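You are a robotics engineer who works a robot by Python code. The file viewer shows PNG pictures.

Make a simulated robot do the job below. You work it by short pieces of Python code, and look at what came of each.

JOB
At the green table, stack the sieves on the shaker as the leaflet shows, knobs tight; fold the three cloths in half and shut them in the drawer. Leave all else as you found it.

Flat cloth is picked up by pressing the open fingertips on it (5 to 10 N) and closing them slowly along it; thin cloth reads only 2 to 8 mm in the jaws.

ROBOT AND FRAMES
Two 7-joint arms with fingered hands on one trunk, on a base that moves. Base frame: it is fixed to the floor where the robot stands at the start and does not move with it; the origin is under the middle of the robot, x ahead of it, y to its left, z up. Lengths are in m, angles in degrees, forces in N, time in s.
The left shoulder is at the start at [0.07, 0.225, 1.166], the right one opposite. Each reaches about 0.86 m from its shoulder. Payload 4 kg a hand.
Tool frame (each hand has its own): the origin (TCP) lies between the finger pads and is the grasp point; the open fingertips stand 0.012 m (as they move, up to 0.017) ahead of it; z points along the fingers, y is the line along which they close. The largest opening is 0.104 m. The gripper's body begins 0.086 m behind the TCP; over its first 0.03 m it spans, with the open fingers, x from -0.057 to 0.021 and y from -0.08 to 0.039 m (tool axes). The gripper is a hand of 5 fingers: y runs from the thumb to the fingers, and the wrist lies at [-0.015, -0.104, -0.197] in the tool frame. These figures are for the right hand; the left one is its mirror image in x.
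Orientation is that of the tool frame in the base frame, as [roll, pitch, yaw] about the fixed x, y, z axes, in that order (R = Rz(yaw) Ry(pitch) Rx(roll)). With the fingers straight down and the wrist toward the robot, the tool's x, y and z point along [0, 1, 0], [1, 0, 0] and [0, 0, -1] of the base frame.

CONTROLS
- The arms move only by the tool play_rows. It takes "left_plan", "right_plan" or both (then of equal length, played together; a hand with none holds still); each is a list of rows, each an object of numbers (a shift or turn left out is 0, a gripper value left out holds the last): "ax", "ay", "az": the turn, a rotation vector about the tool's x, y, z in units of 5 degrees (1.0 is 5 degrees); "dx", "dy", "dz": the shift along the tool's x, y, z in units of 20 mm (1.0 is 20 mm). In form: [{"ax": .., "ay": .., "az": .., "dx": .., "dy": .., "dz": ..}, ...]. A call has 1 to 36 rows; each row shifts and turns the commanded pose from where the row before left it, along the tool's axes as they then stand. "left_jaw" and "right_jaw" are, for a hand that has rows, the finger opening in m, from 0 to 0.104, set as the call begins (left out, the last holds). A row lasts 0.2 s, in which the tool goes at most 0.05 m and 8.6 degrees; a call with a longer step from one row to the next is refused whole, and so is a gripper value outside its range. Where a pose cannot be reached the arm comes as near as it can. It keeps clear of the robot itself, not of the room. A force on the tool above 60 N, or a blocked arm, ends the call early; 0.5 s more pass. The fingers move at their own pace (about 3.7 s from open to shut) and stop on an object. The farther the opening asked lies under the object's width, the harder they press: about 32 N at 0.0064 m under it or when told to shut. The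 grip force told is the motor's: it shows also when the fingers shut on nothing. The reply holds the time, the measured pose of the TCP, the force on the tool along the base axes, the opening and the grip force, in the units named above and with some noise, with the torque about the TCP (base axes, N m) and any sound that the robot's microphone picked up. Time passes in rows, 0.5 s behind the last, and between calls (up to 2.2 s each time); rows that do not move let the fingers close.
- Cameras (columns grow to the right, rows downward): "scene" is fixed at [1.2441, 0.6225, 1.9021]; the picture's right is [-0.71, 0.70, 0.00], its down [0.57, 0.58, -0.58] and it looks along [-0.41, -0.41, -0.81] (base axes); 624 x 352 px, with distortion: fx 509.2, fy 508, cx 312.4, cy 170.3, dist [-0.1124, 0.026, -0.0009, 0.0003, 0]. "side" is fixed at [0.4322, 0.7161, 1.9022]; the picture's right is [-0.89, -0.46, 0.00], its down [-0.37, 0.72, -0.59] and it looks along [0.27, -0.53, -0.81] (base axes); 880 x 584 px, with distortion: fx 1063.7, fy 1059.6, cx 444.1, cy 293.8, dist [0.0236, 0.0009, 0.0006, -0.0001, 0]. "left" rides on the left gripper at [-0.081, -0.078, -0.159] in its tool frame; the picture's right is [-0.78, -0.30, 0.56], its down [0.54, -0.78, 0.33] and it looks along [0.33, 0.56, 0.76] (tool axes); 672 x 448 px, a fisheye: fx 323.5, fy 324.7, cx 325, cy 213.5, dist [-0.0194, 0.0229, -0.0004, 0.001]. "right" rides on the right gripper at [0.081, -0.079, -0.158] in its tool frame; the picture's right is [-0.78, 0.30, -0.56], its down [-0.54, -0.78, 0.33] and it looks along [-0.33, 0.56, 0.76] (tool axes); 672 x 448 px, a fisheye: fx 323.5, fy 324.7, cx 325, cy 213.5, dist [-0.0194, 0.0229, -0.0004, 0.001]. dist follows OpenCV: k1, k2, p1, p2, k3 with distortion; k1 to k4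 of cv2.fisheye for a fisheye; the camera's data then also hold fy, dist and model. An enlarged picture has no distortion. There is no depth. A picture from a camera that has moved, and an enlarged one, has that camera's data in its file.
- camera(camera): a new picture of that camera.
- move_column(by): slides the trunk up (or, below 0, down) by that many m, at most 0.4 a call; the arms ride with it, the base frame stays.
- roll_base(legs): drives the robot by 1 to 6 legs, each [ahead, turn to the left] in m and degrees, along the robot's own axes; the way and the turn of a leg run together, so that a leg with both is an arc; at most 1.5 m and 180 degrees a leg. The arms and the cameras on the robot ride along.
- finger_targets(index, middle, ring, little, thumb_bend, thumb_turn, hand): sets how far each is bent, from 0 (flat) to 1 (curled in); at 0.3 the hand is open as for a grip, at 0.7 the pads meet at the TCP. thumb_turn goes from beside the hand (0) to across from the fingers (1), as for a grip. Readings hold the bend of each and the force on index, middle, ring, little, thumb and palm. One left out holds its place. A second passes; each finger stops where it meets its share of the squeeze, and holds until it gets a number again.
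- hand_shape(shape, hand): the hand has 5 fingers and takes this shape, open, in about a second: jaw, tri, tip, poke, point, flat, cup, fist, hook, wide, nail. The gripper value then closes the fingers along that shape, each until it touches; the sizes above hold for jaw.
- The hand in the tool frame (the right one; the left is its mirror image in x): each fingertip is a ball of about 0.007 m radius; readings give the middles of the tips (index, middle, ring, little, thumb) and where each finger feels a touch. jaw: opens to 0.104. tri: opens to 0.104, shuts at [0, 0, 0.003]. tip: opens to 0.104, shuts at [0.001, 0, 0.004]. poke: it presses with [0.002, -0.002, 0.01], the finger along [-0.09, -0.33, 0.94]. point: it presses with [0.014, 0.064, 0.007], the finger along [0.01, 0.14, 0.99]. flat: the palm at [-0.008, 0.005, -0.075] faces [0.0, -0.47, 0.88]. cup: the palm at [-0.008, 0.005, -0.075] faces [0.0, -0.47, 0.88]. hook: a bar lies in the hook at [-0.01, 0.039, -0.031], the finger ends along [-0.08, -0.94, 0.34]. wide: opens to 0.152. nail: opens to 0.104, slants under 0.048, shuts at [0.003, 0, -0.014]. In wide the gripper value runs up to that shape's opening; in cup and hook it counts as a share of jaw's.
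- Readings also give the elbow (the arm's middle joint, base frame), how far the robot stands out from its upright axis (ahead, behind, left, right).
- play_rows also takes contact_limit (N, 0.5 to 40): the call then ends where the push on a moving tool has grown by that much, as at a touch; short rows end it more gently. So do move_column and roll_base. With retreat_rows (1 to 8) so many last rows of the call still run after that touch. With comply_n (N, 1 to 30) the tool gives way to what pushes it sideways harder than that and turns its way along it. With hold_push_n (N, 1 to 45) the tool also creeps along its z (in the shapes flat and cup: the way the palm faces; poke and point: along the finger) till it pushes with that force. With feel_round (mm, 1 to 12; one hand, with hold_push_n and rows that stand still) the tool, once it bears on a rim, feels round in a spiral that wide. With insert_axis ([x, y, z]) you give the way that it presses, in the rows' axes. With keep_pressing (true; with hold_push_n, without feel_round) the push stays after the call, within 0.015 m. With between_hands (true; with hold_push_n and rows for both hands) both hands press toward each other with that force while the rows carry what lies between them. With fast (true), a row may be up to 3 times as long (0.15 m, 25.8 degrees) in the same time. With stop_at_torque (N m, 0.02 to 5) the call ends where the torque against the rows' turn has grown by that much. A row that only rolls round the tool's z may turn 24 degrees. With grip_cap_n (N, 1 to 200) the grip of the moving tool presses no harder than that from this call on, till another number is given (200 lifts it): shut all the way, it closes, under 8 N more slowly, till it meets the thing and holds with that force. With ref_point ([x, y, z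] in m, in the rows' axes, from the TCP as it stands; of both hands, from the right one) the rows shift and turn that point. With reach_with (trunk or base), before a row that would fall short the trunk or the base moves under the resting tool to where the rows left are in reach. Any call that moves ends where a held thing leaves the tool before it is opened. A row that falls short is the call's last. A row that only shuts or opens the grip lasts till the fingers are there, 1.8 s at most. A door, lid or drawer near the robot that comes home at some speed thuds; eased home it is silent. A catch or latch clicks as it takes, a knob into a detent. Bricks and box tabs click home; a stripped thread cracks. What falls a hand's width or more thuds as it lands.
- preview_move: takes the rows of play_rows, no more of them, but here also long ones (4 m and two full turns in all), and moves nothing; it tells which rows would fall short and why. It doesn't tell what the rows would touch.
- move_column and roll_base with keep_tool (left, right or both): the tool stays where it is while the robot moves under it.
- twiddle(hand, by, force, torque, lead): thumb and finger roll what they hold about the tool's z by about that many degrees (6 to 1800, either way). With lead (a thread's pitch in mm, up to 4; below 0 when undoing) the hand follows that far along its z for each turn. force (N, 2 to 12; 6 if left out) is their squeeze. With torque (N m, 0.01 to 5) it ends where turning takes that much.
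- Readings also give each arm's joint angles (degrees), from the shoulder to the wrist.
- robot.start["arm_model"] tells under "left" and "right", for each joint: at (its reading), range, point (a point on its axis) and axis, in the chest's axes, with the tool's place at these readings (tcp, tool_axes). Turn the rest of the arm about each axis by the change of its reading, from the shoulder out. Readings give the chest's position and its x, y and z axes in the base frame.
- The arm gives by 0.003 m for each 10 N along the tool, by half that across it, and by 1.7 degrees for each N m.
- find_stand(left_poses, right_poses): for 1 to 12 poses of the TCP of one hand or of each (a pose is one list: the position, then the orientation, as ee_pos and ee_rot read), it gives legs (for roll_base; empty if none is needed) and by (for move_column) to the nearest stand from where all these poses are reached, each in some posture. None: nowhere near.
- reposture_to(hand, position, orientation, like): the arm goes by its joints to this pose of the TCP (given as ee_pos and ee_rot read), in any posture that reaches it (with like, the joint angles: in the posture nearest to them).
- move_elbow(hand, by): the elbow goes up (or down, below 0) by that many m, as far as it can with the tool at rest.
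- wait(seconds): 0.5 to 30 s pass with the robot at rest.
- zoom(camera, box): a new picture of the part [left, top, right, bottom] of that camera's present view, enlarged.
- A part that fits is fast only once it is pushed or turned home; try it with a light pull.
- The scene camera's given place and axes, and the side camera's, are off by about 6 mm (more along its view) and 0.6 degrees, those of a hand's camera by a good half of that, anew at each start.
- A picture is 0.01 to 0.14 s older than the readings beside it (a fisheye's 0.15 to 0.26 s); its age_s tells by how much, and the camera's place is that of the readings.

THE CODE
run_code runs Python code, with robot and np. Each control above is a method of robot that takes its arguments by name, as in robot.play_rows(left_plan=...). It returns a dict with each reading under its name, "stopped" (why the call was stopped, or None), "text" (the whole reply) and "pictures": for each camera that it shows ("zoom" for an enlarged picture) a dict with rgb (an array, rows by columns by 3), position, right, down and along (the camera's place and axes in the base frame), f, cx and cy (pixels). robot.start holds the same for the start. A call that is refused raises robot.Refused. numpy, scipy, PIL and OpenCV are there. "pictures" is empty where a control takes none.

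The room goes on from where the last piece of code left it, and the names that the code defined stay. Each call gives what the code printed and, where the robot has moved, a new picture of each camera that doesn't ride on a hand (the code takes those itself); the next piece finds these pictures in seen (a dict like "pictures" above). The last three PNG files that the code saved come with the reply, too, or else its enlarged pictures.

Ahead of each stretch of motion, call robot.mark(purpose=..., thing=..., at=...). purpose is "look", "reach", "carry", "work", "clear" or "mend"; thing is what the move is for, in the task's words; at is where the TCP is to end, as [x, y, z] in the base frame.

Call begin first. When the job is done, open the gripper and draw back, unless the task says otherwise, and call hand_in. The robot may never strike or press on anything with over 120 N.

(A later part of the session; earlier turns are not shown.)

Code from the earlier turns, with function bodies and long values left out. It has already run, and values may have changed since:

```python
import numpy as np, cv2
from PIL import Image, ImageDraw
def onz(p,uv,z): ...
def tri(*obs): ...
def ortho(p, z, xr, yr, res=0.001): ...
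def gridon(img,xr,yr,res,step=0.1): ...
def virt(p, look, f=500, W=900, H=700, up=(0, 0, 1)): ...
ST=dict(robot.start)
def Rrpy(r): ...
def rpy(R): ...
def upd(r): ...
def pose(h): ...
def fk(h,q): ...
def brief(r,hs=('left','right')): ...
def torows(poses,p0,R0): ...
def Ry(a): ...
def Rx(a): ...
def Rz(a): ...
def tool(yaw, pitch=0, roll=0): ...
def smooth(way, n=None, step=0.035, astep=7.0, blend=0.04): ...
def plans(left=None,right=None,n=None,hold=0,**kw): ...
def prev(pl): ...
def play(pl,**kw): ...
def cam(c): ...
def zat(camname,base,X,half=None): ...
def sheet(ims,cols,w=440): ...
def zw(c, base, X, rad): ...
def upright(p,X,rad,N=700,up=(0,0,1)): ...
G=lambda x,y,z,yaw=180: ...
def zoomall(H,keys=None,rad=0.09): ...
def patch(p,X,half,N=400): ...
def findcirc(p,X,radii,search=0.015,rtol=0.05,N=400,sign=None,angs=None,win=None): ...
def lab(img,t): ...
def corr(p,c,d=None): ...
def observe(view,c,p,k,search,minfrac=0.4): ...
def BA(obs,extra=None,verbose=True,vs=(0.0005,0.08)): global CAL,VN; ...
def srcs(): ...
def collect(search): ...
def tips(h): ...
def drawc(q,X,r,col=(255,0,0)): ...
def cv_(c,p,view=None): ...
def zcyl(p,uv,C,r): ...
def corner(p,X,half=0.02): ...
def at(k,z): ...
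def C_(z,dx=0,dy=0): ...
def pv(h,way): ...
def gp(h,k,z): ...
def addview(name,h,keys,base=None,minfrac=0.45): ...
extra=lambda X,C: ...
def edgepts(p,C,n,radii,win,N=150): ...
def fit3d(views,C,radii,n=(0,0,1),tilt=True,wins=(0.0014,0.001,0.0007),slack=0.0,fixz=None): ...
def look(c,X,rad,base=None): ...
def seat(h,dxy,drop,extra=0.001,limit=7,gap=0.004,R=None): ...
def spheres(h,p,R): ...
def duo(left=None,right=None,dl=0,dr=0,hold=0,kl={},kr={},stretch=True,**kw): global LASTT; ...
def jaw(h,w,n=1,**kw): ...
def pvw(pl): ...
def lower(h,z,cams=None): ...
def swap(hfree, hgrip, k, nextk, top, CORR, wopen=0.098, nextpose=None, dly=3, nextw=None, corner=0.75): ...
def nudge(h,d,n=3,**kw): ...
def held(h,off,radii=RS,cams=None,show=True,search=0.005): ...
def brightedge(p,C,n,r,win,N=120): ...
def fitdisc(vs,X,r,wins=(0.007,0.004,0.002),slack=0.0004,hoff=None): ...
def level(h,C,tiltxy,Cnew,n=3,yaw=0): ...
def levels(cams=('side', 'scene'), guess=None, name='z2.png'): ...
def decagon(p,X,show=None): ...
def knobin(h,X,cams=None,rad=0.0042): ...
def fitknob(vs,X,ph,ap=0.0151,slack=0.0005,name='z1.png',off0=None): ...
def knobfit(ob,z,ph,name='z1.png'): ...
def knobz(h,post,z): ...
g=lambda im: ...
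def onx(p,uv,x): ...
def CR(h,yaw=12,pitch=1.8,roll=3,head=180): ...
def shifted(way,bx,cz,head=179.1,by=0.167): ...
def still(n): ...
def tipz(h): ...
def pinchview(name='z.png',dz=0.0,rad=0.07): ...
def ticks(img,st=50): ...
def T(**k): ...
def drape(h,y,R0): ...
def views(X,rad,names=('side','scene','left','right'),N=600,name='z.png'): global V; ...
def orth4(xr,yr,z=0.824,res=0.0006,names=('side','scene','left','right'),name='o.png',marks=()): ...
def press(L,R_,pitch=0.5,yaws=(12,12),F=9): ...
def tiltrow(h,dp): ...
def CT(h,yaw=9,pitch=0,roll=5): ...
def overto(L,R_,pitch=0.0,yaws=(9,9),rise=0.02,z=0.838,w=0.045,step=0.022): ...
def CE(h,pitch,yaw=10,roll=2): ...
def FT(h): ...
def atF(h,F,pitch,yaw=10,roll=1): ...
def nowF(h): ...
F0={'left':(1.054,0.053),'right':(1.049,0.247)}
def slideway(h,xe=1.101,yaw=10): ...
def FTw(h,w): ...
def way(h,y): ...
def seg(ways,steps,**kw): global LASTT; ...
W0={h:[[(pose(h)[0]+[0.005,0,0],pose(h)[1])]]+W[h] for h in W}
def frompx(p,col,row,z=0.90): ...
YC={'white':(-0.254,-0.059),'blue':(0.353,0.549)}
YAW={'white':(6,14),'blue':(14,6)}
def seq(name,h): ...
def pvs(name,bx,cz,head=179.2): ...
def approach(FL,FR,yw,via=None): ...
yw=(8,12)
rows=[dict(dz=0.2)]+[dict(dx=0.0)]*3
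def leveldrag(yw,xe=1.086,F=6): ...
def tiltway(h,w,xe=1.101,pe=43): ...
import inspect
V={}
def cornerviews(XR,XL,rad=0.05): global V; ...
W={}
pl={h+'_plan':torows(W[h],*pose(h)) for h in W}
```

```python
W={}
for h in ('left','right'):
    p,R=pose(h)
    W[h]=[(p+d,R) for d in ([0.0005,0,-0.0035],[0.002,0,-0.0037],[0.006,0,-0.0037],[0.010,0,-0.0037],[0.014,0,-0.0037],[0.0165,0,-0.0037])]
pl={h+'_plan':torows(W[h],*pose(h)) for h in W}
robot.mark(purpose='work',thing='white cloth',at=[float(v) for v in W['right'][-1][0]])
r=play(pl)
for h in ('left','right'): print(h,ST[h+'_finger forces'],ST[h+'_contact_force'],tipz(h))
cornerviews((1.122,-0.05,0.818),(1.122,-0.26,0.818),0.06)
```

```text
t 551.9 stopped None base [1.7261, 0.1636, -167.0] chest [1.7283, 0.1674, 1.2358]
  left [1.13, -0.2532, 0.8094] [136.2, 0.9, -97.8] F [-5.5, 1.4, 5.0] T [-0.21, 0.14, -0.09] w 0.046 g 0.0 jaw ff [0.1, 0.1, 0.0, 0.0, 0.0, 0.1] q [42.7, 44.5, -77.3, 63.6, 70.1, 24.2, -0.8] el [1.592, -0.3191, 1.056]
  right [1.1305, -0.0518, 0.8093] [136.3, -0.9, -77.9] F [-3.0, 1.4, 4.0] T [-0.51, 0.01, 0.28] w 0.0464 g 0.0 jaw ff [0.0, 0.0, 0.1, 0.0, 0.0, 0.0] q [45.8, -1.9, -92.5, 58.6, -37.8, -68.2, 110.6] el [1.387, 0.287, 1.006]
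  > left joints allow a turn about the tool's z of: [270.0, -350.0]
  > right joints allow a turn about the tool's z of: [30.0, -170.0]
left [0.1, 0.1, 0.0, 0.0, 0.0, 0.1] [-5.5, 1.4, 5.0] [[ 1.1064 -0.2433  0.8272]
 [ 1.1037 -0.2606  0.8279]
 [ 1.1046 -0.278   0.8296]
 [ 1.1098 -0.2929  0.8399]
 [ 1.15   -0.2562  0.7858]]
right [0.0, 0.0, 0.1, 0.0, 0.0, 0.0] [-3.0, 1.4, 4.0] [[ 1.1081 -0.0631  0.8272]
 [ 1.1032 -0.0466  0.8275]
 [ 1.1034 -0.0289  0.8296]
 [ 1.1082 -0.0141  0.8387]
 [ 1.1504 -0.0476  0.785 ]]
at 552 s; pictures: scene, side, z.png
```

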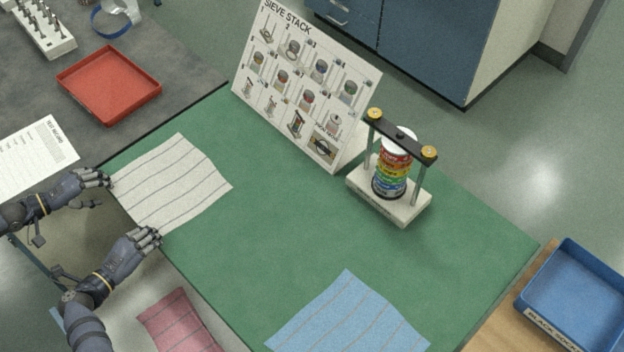

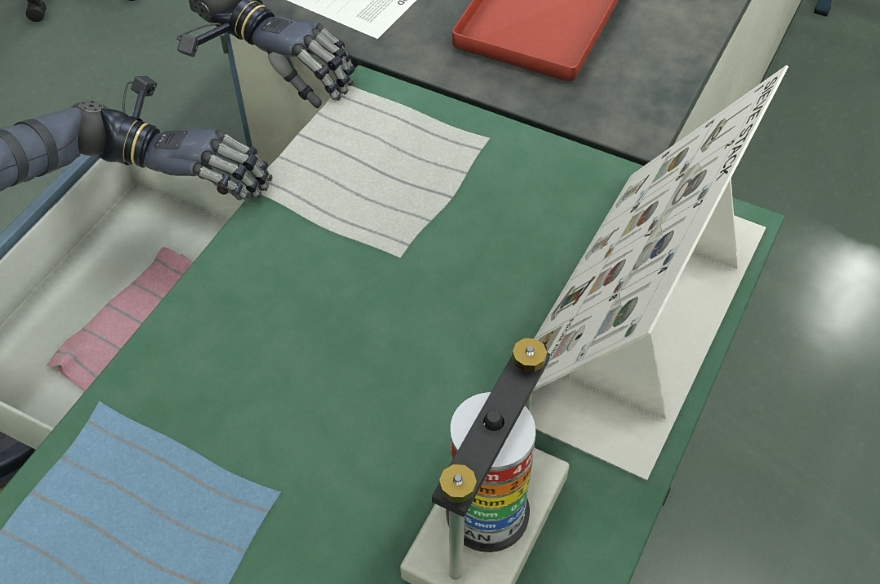

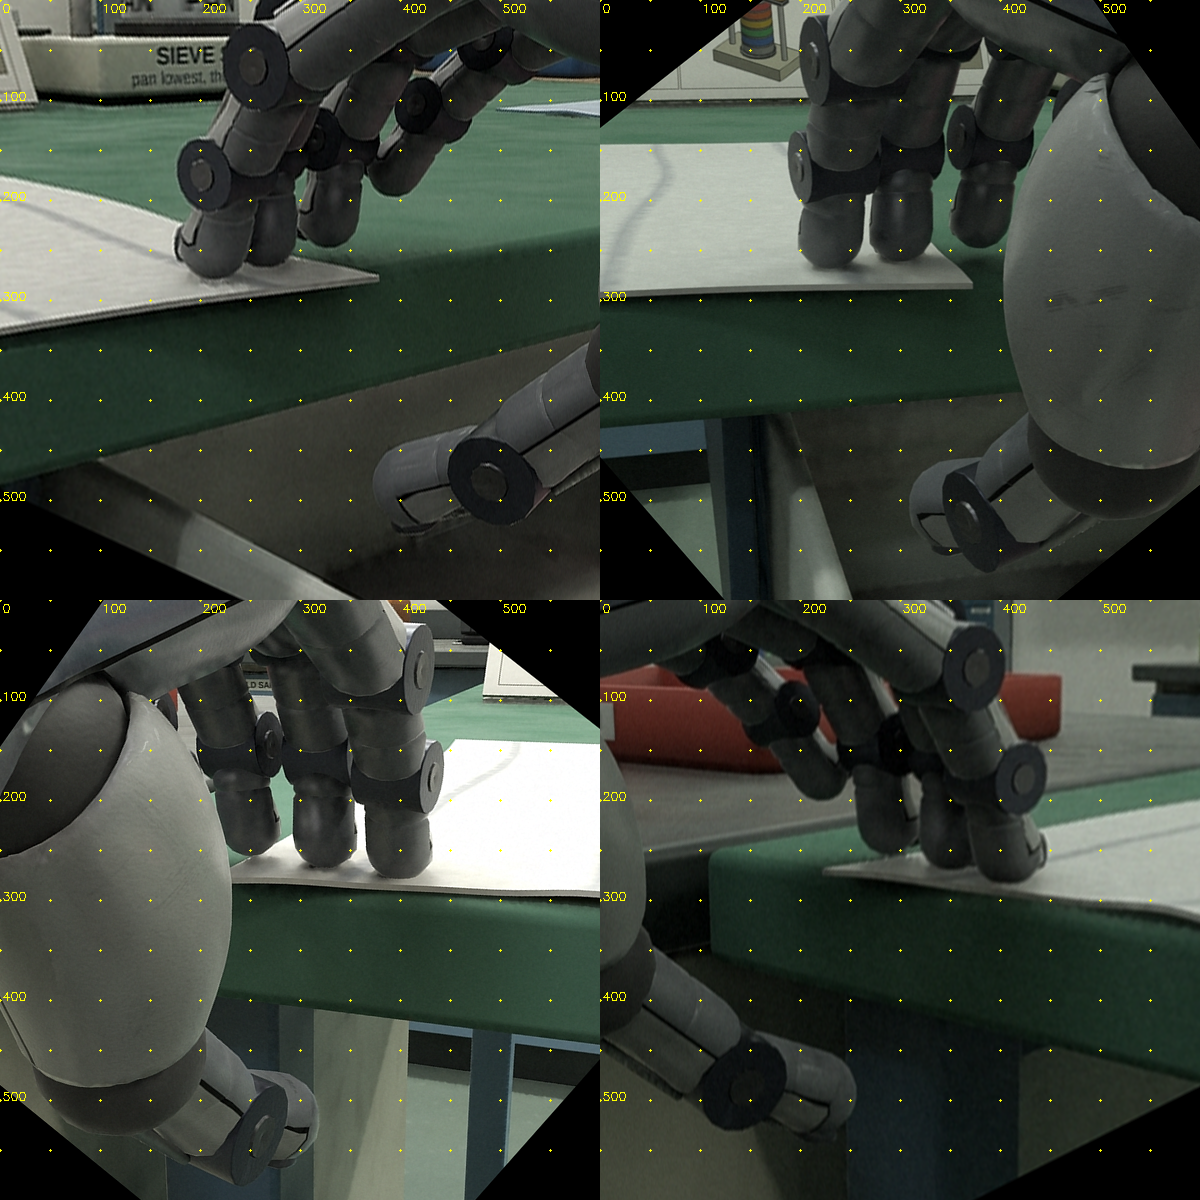

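```python
ims=[]
for c,h in (('left','right'),('right','left'),('right','right'),('left','left')):
    X=tipz(h)[0]+[0,0,-0.002]
    p=look(c,X,0.022,base=cam(c)); ims.append(g(upright(p,X,0.022,650)['rgb']))
Image.fromarray(np.vstack([np.hstack(ims[:2]),np.hstack(ims[2:])])).save('z.png')
print(ST['text'])
```

```text
t: 551.9
left_ee_pos: [1.13, -0.2532, 0.8094]
left_ee_rot: [136.2, 0.9, -97.8]
left_contact_force: [-5.5, 1.4, 5.0]
left_wrist_torque: [-0.21, 0.14, -0.09]
left_width: 0.046
left_grip_force: 0.0
left_shape: jaw
left_bend: [0.52, 0.52, 0.53, 0.53, 0.52, 1.0]
left_finger forces: [0.1, 0.1, 0.0, 0.0, 0.0, 0.1]
left_fingertips: [[-0.0069, 0.0301, 0.0044], [0.0106, 0.031, 0.0038], [0.0277, 0.03, 0.0002], [0.0416, 0.0321, -0.0124], [0.0006, -0.0309, 0.003]]
left_joint angles: [42.7, 44.5, -77.3, 63.6, 70.1, 24.2, -0.8]
left_elbow: [1.592, -0.3191, 1.056]
right_ee_pos: [1.1305, -0.0518, 0.8093]
right_ee_rot: [136.3, -0.9, -77.9]
right_contact_force: [-3.0, 1.4, 4.0]
right_wrist_torque: [-0.51, 0.01, 0.28]
right_width: 0.0464
right_grip_force: 0.0
right_shape: jaw
right_bend: [0.52, 0.51, 0.53, 0.53, 0.52, 1.0]
right_finger forces: [0.0, 0.0, 0.1, 0.0, 0.0, 0.0]
right_fingertips: [[0.0066, 0.0299, 0.0039], [-0.0105, 0.0312, 0.0044], [-0.0277, 0.03, 0.0], [-0.0411, 0.0308, -0.0121], [-0.0003, -0.0315, 0.0035]]
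right_joint angles: [45.8, -1.9, -92.5, 58.6, -37.8, -68.2, 110.6]
right_elbow: [1.387, 0.287, 1.006]
left joints allow a turn about the tool's z of: [270.0, -350.0]
right joints allow a turn about the tool's z of: [30.0, -170.0]
trunk travel left (down, up): [-0.731, 0.209]
robot x, y, heading: [1.7261, 0.1636, -167.0]
stands out: [0.72, 0.27, 0.51, 0.31]
chest position: [1.7283, 0.1674, 1.2358]
chest axes: [[-0.9742, -0.2258, 0.0003], [0.2258, -0.9742, 0.0005], [0.0001, 0.0005, 1.0]]
at 552 s; pictures: z.png
```

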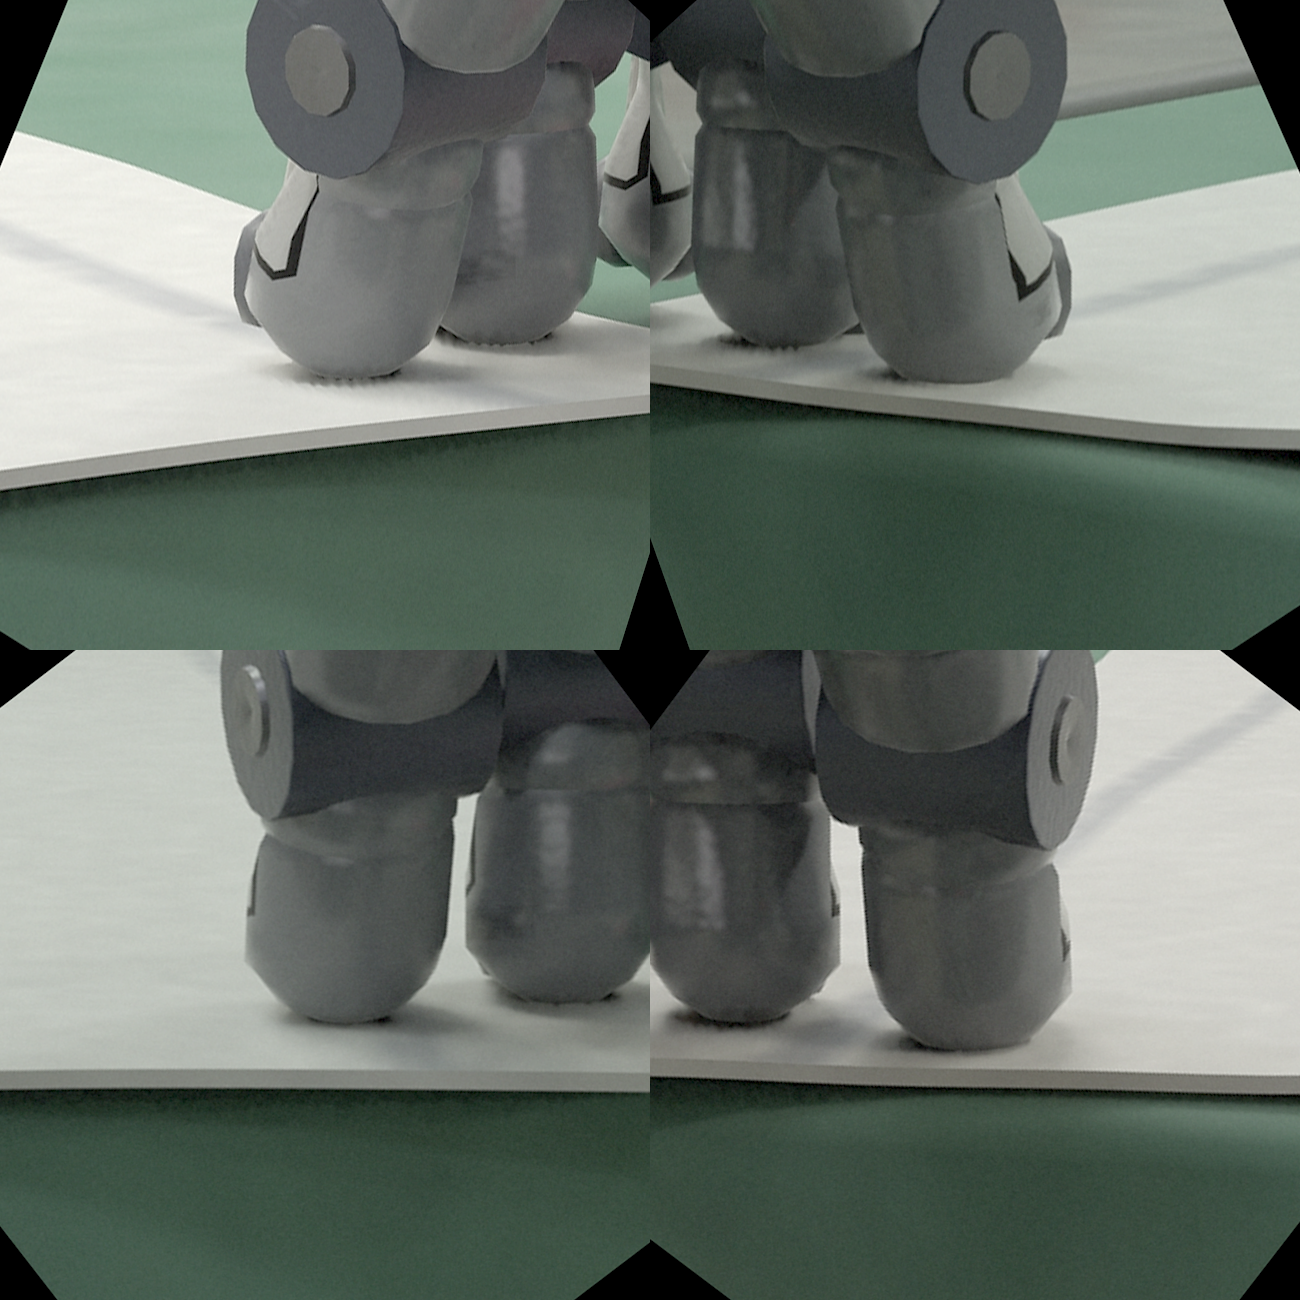

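```python
import types
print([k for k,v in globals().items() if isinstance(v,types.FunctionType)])
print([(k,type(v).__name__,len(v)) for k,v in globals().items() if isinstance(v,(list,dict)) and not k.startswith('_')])
import linecache
ks=[k for k in linecache.cache if k.startswith('<')]
print(len(ks),ks[-40:])
```

```text
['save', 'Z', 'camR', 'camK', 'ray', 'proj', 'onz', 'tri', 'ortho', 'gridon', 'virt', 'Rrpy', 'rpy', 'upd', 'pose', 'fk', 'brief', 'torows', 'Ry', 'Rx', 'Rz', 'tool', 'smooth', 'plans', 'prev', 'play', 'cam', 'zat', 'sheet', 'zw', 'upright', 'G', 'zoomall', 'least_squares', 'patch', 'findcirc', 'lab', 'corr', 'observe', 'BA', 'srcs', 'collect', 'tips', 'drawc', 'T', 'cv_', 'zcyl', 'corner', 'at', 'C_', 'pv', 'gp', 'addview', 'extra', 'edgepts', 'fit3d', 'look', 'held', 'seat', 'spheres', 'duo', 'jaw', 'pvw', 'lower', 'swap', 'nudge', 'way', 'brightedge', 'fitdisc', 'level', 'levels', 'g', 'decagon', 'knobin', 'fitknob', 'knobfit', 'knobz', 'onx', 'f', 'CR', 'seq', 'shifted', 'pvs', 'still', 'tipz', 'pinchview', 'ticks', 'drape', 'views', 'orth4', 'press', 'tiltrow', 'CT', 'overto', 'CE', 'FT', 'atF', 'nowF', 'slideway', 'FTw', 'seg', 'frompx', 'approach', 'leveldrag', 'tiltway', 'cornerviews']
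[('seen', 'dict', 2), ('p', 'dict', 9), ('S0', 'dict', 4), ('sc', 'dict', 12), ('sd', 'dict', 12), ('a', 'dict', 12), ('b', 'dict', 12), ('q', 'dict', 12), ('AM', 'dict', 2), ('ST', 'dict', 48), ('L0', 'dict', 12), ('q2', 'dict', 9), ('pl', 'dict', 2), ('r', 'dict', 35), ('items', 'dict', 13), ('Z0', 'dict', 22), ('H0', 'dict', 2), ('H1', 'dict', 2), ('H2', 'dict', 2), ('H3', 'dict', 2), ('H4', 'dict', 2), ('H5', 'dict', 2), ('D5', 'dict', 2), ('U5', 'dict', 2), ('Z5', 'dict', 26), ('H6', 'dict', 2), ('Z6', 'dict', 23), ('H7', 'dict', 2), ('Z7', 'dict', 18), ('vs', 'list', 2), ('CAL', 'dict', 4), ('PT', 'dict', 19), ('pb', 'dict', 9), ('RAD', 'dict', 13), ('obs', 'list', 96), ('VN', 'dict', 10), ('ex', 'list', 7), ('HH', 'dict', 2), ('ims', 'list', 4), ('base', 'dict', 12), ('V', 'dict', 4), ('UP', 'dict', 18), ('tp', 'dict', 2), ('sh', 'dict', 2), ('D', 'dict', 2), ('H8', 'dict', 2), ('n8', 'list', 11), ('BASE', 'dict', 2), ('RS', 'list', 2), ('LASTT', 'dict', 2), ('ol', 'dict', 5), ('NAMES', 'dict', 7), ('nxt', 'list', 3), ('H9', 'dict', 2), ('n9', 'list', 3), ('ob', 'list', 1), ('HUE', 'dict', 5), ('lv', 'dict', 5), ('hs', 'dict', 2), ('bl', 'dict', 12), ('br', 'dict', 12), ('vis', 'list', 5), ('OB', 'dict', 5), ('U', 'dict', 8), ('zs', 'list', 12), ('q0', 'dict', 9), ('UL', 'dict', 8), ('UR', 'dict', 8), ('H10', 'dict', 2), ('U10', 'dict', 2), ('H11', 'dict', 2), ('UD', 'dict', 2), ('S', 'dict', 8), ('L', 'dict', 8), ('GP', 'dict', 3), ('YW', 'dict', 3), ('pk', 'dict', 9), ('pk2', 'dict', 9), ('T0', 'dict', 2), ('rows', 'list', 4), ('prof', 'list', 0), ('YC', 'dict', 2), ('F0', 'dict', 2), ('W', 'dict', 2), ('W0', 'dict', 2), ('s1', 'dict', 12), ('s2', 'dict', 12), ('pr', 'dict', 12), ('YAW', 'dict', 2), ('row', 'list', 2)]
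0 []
at 552 s; pictures: none, as the robot has not moved
```

```python
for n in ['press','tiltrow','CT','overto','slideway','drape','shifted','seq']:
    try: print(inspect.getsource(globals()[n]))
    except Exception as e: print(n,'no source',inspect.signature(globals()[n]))
print(YC,F0,YAW,rows)
print({h:[(np.round(a,4),np.round(rpy(b),1)) for a,b in W0[h]] for h in W0})
orth4((0.82,1.2),(-0.36,0.04),z=0.8225,res=0.0006,marks=[nowF('left')[:2],nowF('right')[:2]])
```

```text
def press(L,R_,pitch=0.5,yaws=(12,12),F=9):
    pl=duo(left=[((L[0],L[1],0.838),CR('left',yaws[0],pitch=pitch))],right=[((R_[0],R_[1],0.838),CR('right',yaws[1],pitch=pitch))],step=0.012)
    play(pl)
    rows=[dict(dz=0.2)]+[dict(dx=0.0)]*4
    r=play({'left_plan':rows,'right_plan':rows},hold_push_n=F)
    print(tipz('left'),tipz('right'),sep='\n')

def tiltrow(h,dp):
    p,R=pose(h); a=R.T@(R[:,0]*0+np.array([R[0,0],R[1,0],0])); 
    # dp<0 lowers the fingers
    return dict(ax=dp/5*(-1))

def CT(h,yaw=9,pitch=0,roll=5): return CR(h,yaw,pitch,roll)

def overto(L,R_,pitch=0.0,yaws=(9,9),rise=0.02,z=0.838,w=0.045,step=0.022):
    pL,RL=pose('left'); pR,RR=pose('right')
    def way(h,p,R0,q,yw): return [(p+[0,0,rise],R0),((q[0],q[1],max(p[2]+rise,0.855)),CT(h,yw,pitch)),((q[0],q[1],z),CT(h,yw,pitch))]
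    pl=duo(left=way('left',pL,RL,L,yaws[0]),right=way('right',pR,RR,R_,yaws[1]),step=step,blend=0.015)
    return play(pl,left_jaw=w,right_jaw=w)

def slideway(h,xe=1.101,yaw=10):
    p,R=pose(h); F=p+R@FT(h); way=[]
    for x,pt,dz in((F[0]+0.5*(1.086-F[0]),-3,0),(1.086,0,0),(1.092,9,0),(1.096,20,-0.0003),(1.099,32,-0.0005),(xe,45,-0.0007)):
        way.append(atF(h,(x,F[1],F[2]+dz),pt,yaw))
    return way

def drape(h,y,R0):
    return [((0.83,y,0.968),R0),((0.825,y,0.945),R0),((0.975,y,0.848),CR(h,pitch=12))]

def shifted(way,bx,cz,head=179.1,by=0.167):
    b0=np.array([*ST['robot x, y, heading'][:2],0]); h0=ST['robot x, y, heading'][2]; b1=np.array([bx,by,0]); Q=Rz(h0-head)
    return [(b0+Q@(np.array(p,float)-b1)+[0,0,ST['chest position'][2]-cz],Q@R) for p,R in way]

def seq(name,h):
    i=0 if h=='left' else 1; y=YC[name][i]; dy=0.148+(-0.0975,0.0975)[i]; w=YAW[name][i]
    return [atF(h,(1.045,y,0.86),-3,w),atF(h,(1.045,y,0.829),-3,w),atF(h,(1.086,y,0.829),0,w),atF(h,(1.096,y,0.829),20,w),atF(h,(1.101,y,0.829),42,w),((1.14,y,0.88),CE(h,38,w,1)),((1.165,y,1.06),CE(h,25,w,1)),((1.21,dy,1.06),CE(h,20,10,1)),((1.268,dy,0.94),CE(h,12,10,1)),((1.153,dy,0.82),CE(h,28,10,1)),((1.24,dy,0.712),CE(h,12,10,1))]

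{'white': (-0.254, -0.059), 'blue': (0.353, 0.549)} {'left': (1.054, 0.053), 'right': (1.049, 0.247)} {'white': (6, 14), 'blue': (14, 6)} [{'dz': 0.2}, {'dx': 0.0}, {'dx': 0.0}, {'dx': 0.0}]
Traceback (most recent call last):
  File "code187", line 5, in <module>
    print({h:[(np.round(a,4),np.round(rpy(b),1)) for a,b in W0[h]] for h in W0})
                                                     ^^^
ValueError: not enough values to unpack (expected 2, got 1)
at 552 s; pictures: none, as the robot has not moved
```

```python
orth4((0.82,1.2),(-0.36,0.04),z=0.8225,res=0.0006,marks=[nowF('left')[:2],nowF('right')[:2]])
cornerviews((1.122,-0.05,0.818),(1.122,-0.26,0.818),0.06)
print(T(leftR=(378,277),rightR=(371,286)))
print(onz(V['rightL'],(223,272),0.8245).round(3))
```

```text
(array([ 1.132, -0.038,  0.823]), array([0., 0.]))
[ 1.135 -0.268  0.824]
at 552 s; pictures: o.png, z.png
```

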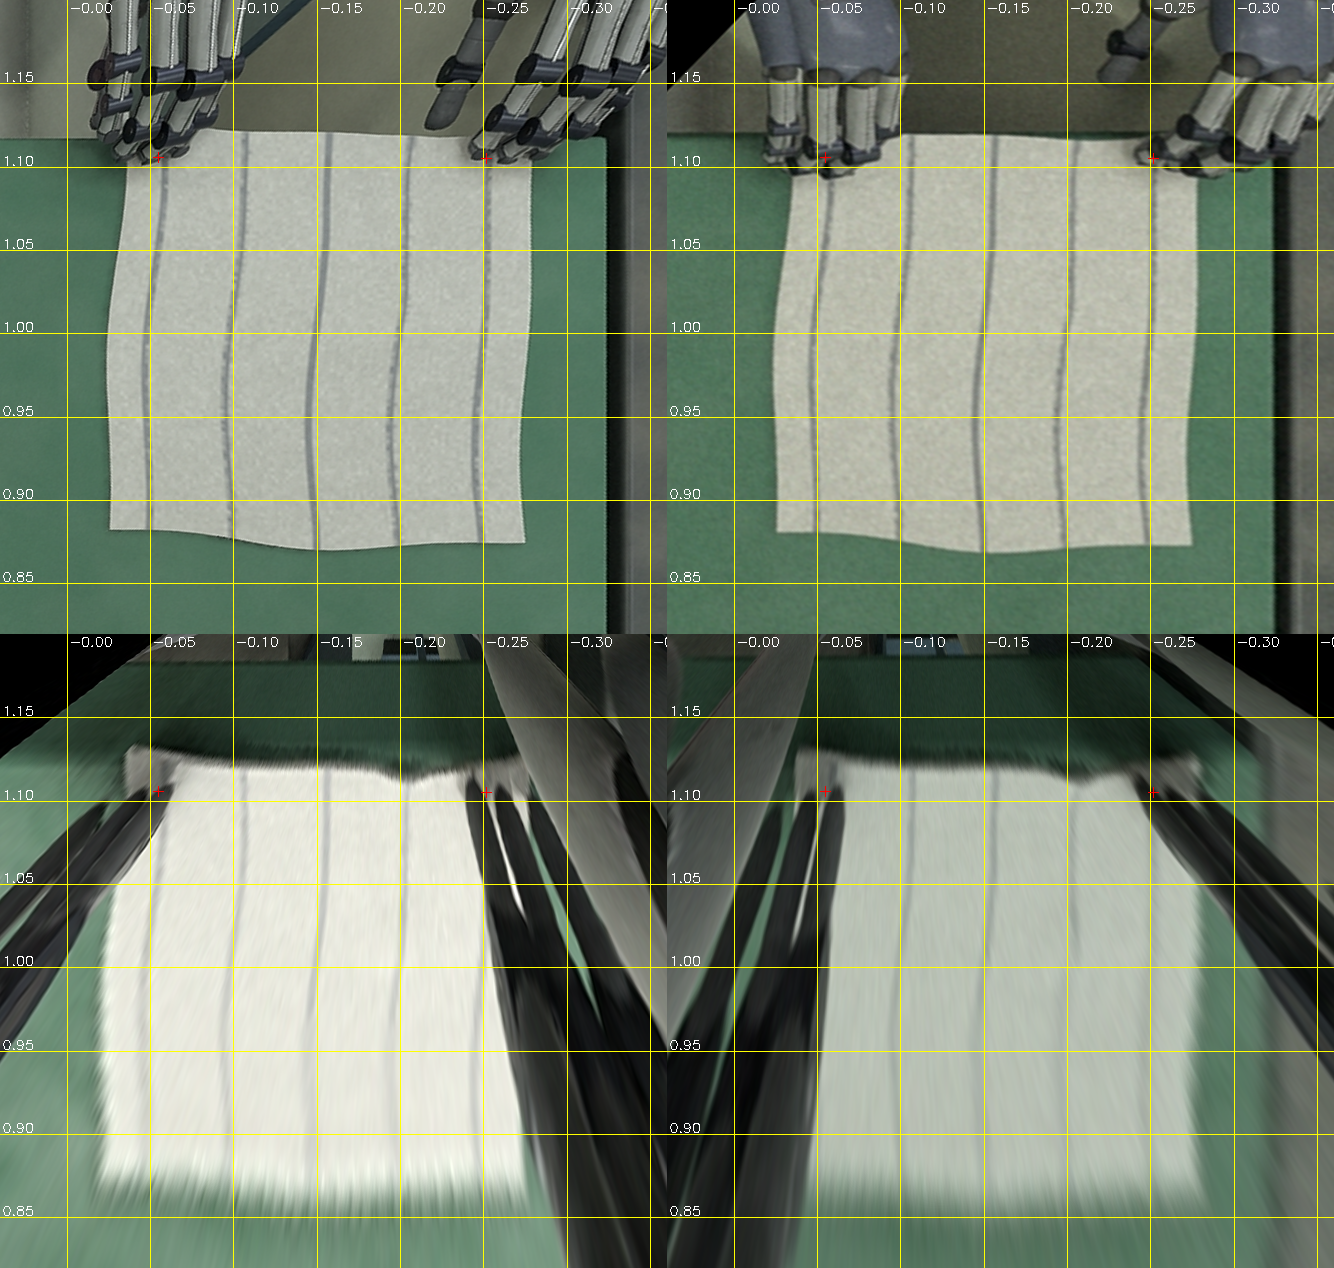

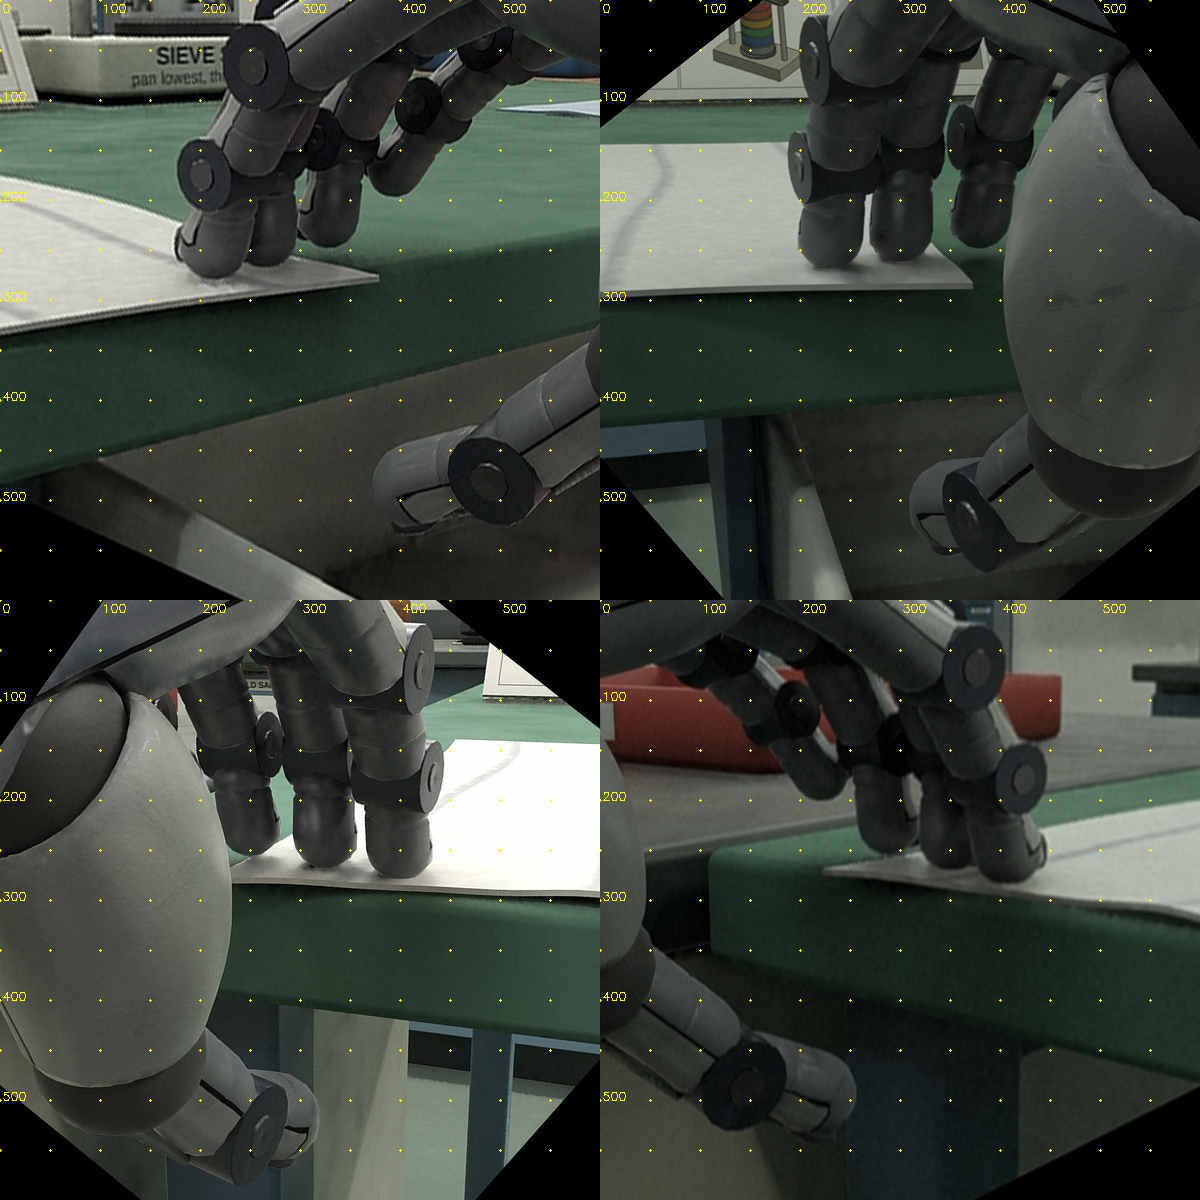

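```python
CMD={h:W[h][-1] for h in W}
def wposeF(h,F,w,pitch,yaw,roll=1):
    R=CE(h,pitch,yaw,roll); return (np.array(F,float)-R@FTw(h,w),R)
W={}
for h,yy,w in (('left',-0.250,yw[0]),('right',-0.056,yw[1])):
    way=[]
    for x,z,op,pt in ((1.105,0.834,0.047,43),(1.098,0.839,0.053,41),(1.088,0.841,0.059,38),(1.077,0.841,0.065,34),(1.067,0.839,0.07,31),(1.059,0.836,0.075,28.5),(1.056,0.832,0.075,27)):
        way.append(wposeF(h,(x,yy,z),op,pt,w))
    W[h]=way
    print(h,[ (a+b@np.array([0,-(o/2+0.008),0.003])).round(3).tolist() for (a,b),o in zip(way,(0.047,0.053,0.059,0.065,0.07,0.075,0.075))])
pl={h+'_plan':torows(W[h],*CMD[h]) for h in W}
pvw(pl)
```

```text
left [[1.152, -0.253, 0.793], [1.15, -0.254, 0.795], [1.147, -0.255, 0.797], [1.144, -0.256, 0.797], [1.141, -0.257, 0.796], [1.139, -0.258, 0.794], [1.137, -0.258, 0.792]]
right [[1.151, -0.049, 0.793], [1.15, -0.048, 0.795], [1.147, -0.047, 0.797], [1.144, -0.045, 0.797], [1.14, -0.044, 0.796], [1.138, -0.043, 0.794], [1.136, -0.042, 0.792]]
['every row is in reach']
at 552 s; pictures: scene, side
```

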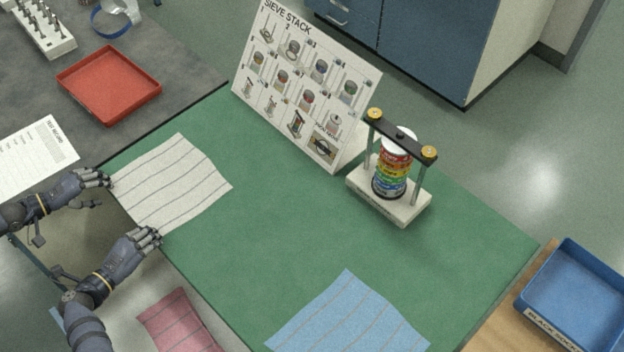

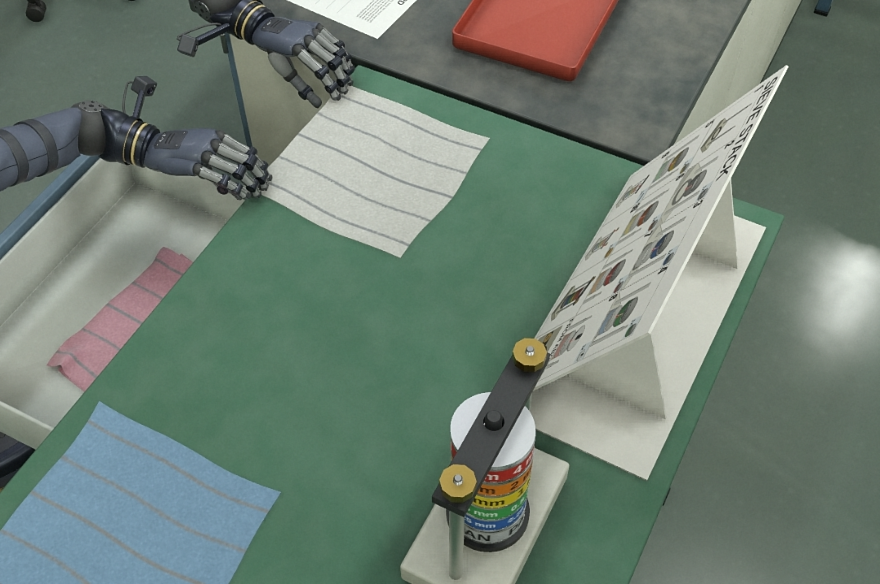

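```python
robot.mark(purpose='mend',thing='white cloth',at=[float(v) for v in W['right'][-1][0]])
r=play(pl,left_jaw=0.075,right_jaw=0.075)
CMD={h:W[h][-1] for h in W}
for h in ('left','right'): print(h,CMD[h][0].round(4),ST[h+'_finger forces'],ST[h+'_contact_force'],tipz(h))
pinchview('z.png',rad=0.08)
```

```text
t 553.8 stopped None base [1.7261, 0.1636, -166.9] chest [1.728, 0.1666, 1.2362]
  left [1.0974, -0.2538, 0.8147] [152.8, 1.2, -98.0] F [-0.5, 0.3, -2.8] T [-0.12, 0.31, -0.11] w 0.0751 g 0.1 jaw ff [0.0, 0.1, 0.0, 0.0, 0.0, 0.1] q [55.9, 41.9, -85.5, 61.0, 77.3, 2.4, -0.2] el [1.548, -0.317, 1.093]
  right [1.0982, -0.0495, 0.8164] [152.8, -1.0, -78.1] F [1.9, 0.4, 0.8] T [-0.12, -0.03, 0.06] w 0.0741 g 0.1 jaw ff [0.0, 0.0, 0.0, 0.0, 0.1, 0.1] q [51.8, -0.4, -85.2, 59.6, -14.3, -60.3, 93.8] el [1.361, 0.29, 1.034]
  > left joints allow a turn about the tool's z of: [0.0, 0.0]
  > right joints allow a turn about the tool's z of: [30.0, -120.0]
left [ 1.0979 -0.2531  0.8158] [0.0, 0.1, 0.0, 0.0, 0.0, 0.1] [-0.5, 0.3, -2.8] [[ 1.0575 -0.2423  0.8311]
 [ 1.0544 -0.2596  0.8316]
 [ 1.0539 -0.2766  0.8343]
 [ 1.0575 -0.2917  0.8481]
 [ 1.1357 -0.2591  0.7912]]
right [ 1.0975 -0.05    0.8158] [0.0, 0.0, 0.0, 0.0, 0.1, 0.1] [1.9, 0.4, 0.8] [[ 1.0582 -0.0636  0.8335]
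 [ 1.055  -0.0473  0.8332]
 [ 1.0535 -0.0293  0.8365]
 [ 1.055  -0.0151  0.8496]
 [ 1.1362 -0.0415  0.7936]]
at 554 s; pictures: scene, side, z.png
```

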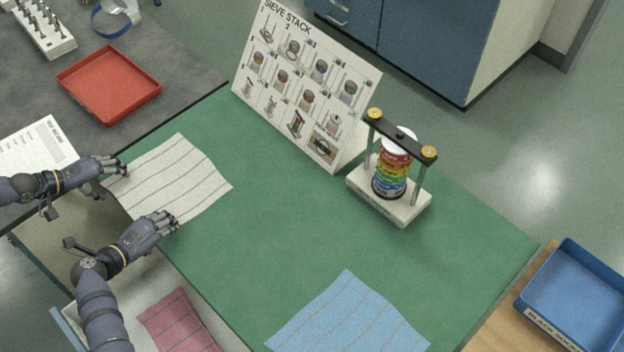

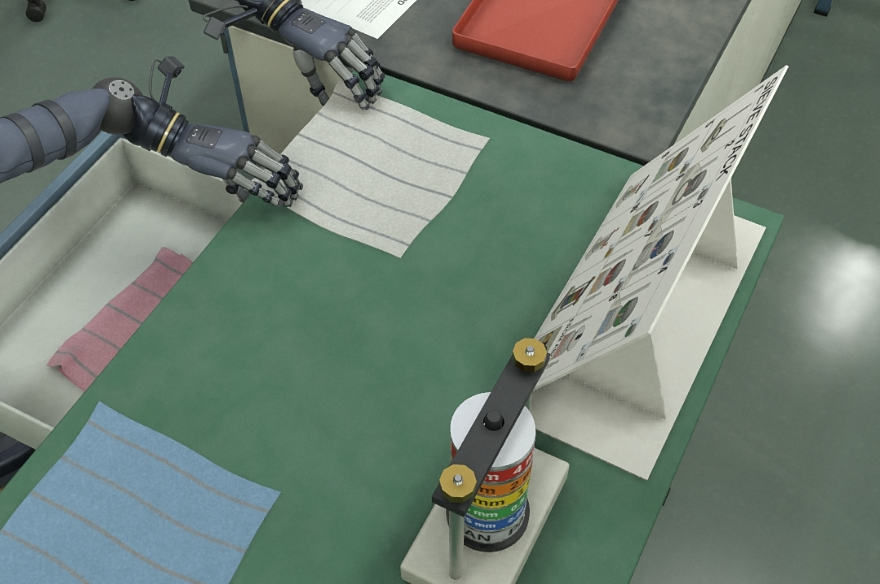

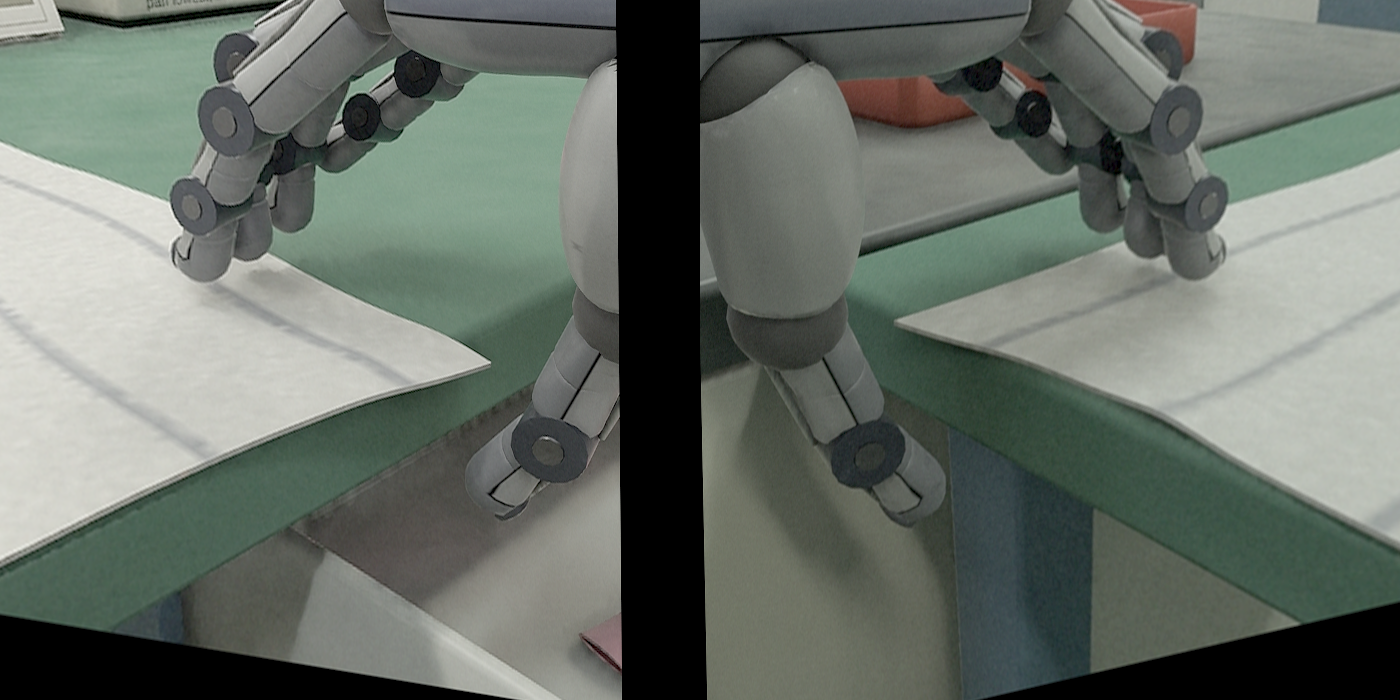

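```python
W={}
for h,dz in (('left',-0.0068),('right',-0.0088)):
    p,R=CMD[h]
    W[h]=[(p+d,R) for d in ([0,0,dz*0.7],[0,0,dz],[0.004,0,dz],[0.014,0,dz],[0.024,0,dz])]
pl={h+'_plan':torows(W[h],*CMD[h]) for h in W}
robot.mark(purpose='work',thing='white cloth',at=[float(v) for v in W['right'][-1][0]])
r=play(pl)
CMD={h:W[h][-1] for h in W}
for h in ('left','right'): print(h,CMD[h][0].round(4),ST[h+'_finger forces'],ST[h+'_contact_force'],tipz(h))
pinchview('z.png',rad=0.08)
orth4((0.82,1.2),(-0.36,0.04),z=0.8225,res=0.0006,marks=[nowF('left')[:2],nowF('right')[:2]])
```

```text
t 555.5 stopped None base [1.7261, 0.1636, -166.9] chest [1.7283, 0.1673, 1.2348]
  left [1.1201, -0.2527, 0.8107] [152.6, 1.1, -98.0] F [-1.9, 0.4, 1.7] T [-0.19, 0.3, -0.05] w 0.0748 g 0.0 jaw ff [0.0, 0.0, 0.0, 0.0, 0.0, 0.0] q [44.1, 43.8, -66.8, 66.8, 68.5, -3.8, -3.2] el [1.584, -0.318, 1.06]
  right [1.1207, -0.0492, 0.8094] [152.3, -0.9, -78.1] F [-3.6, -0.3, 4.3] T [-0.27, -0.04, 0.04] w 0.074 g 0.1 jaw ff [0.1, 0.0, 0.0, 0.1, 0.1, 0.0] q [49.8, 0.2, -85.9, 63.2, -16.7, -63.7, 94.8] el [1.367, 0.295, 1.023]
  > left joints allow a turn about the tool's z of: [0.0, 0.0]
  > right joints allow a turn about the tool's z of: [30.0, -90.0]
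left [ 1.1219 -0.2531  0.809 ] [0.0, 0.0, 0.0, 0.0, 0.0, 0.0] [-1.9, 0.4, 1.7] [[ 1.0803 -0.2412  0.8272]
 [ 1.0755 -0.2581  0.828 ]
 [ 1.0767 -0.2755  0.8305]
 [ 1.0804 -0.2906  0.8443]
 [ 1.1583 -0.258   0.7871]]
right [ 1.1215 -0.05    0.807 ] [0.1, 0.0, 0.0, 0.1, 0.1, 0.0] [-3.6, -0.3, 4.3] [[ 1.0808 -0.0633  0.8269]
 [ 1.076  -0.0471  0.8277]
 [ 1.0762 -0.029   0.8299]
 [ 1.0778 -0.0148  0.843 ]
 [ 1.1585 -0.0412  0.7863]]
at 555 s; pictures: scene, side, z.png, o.png
```

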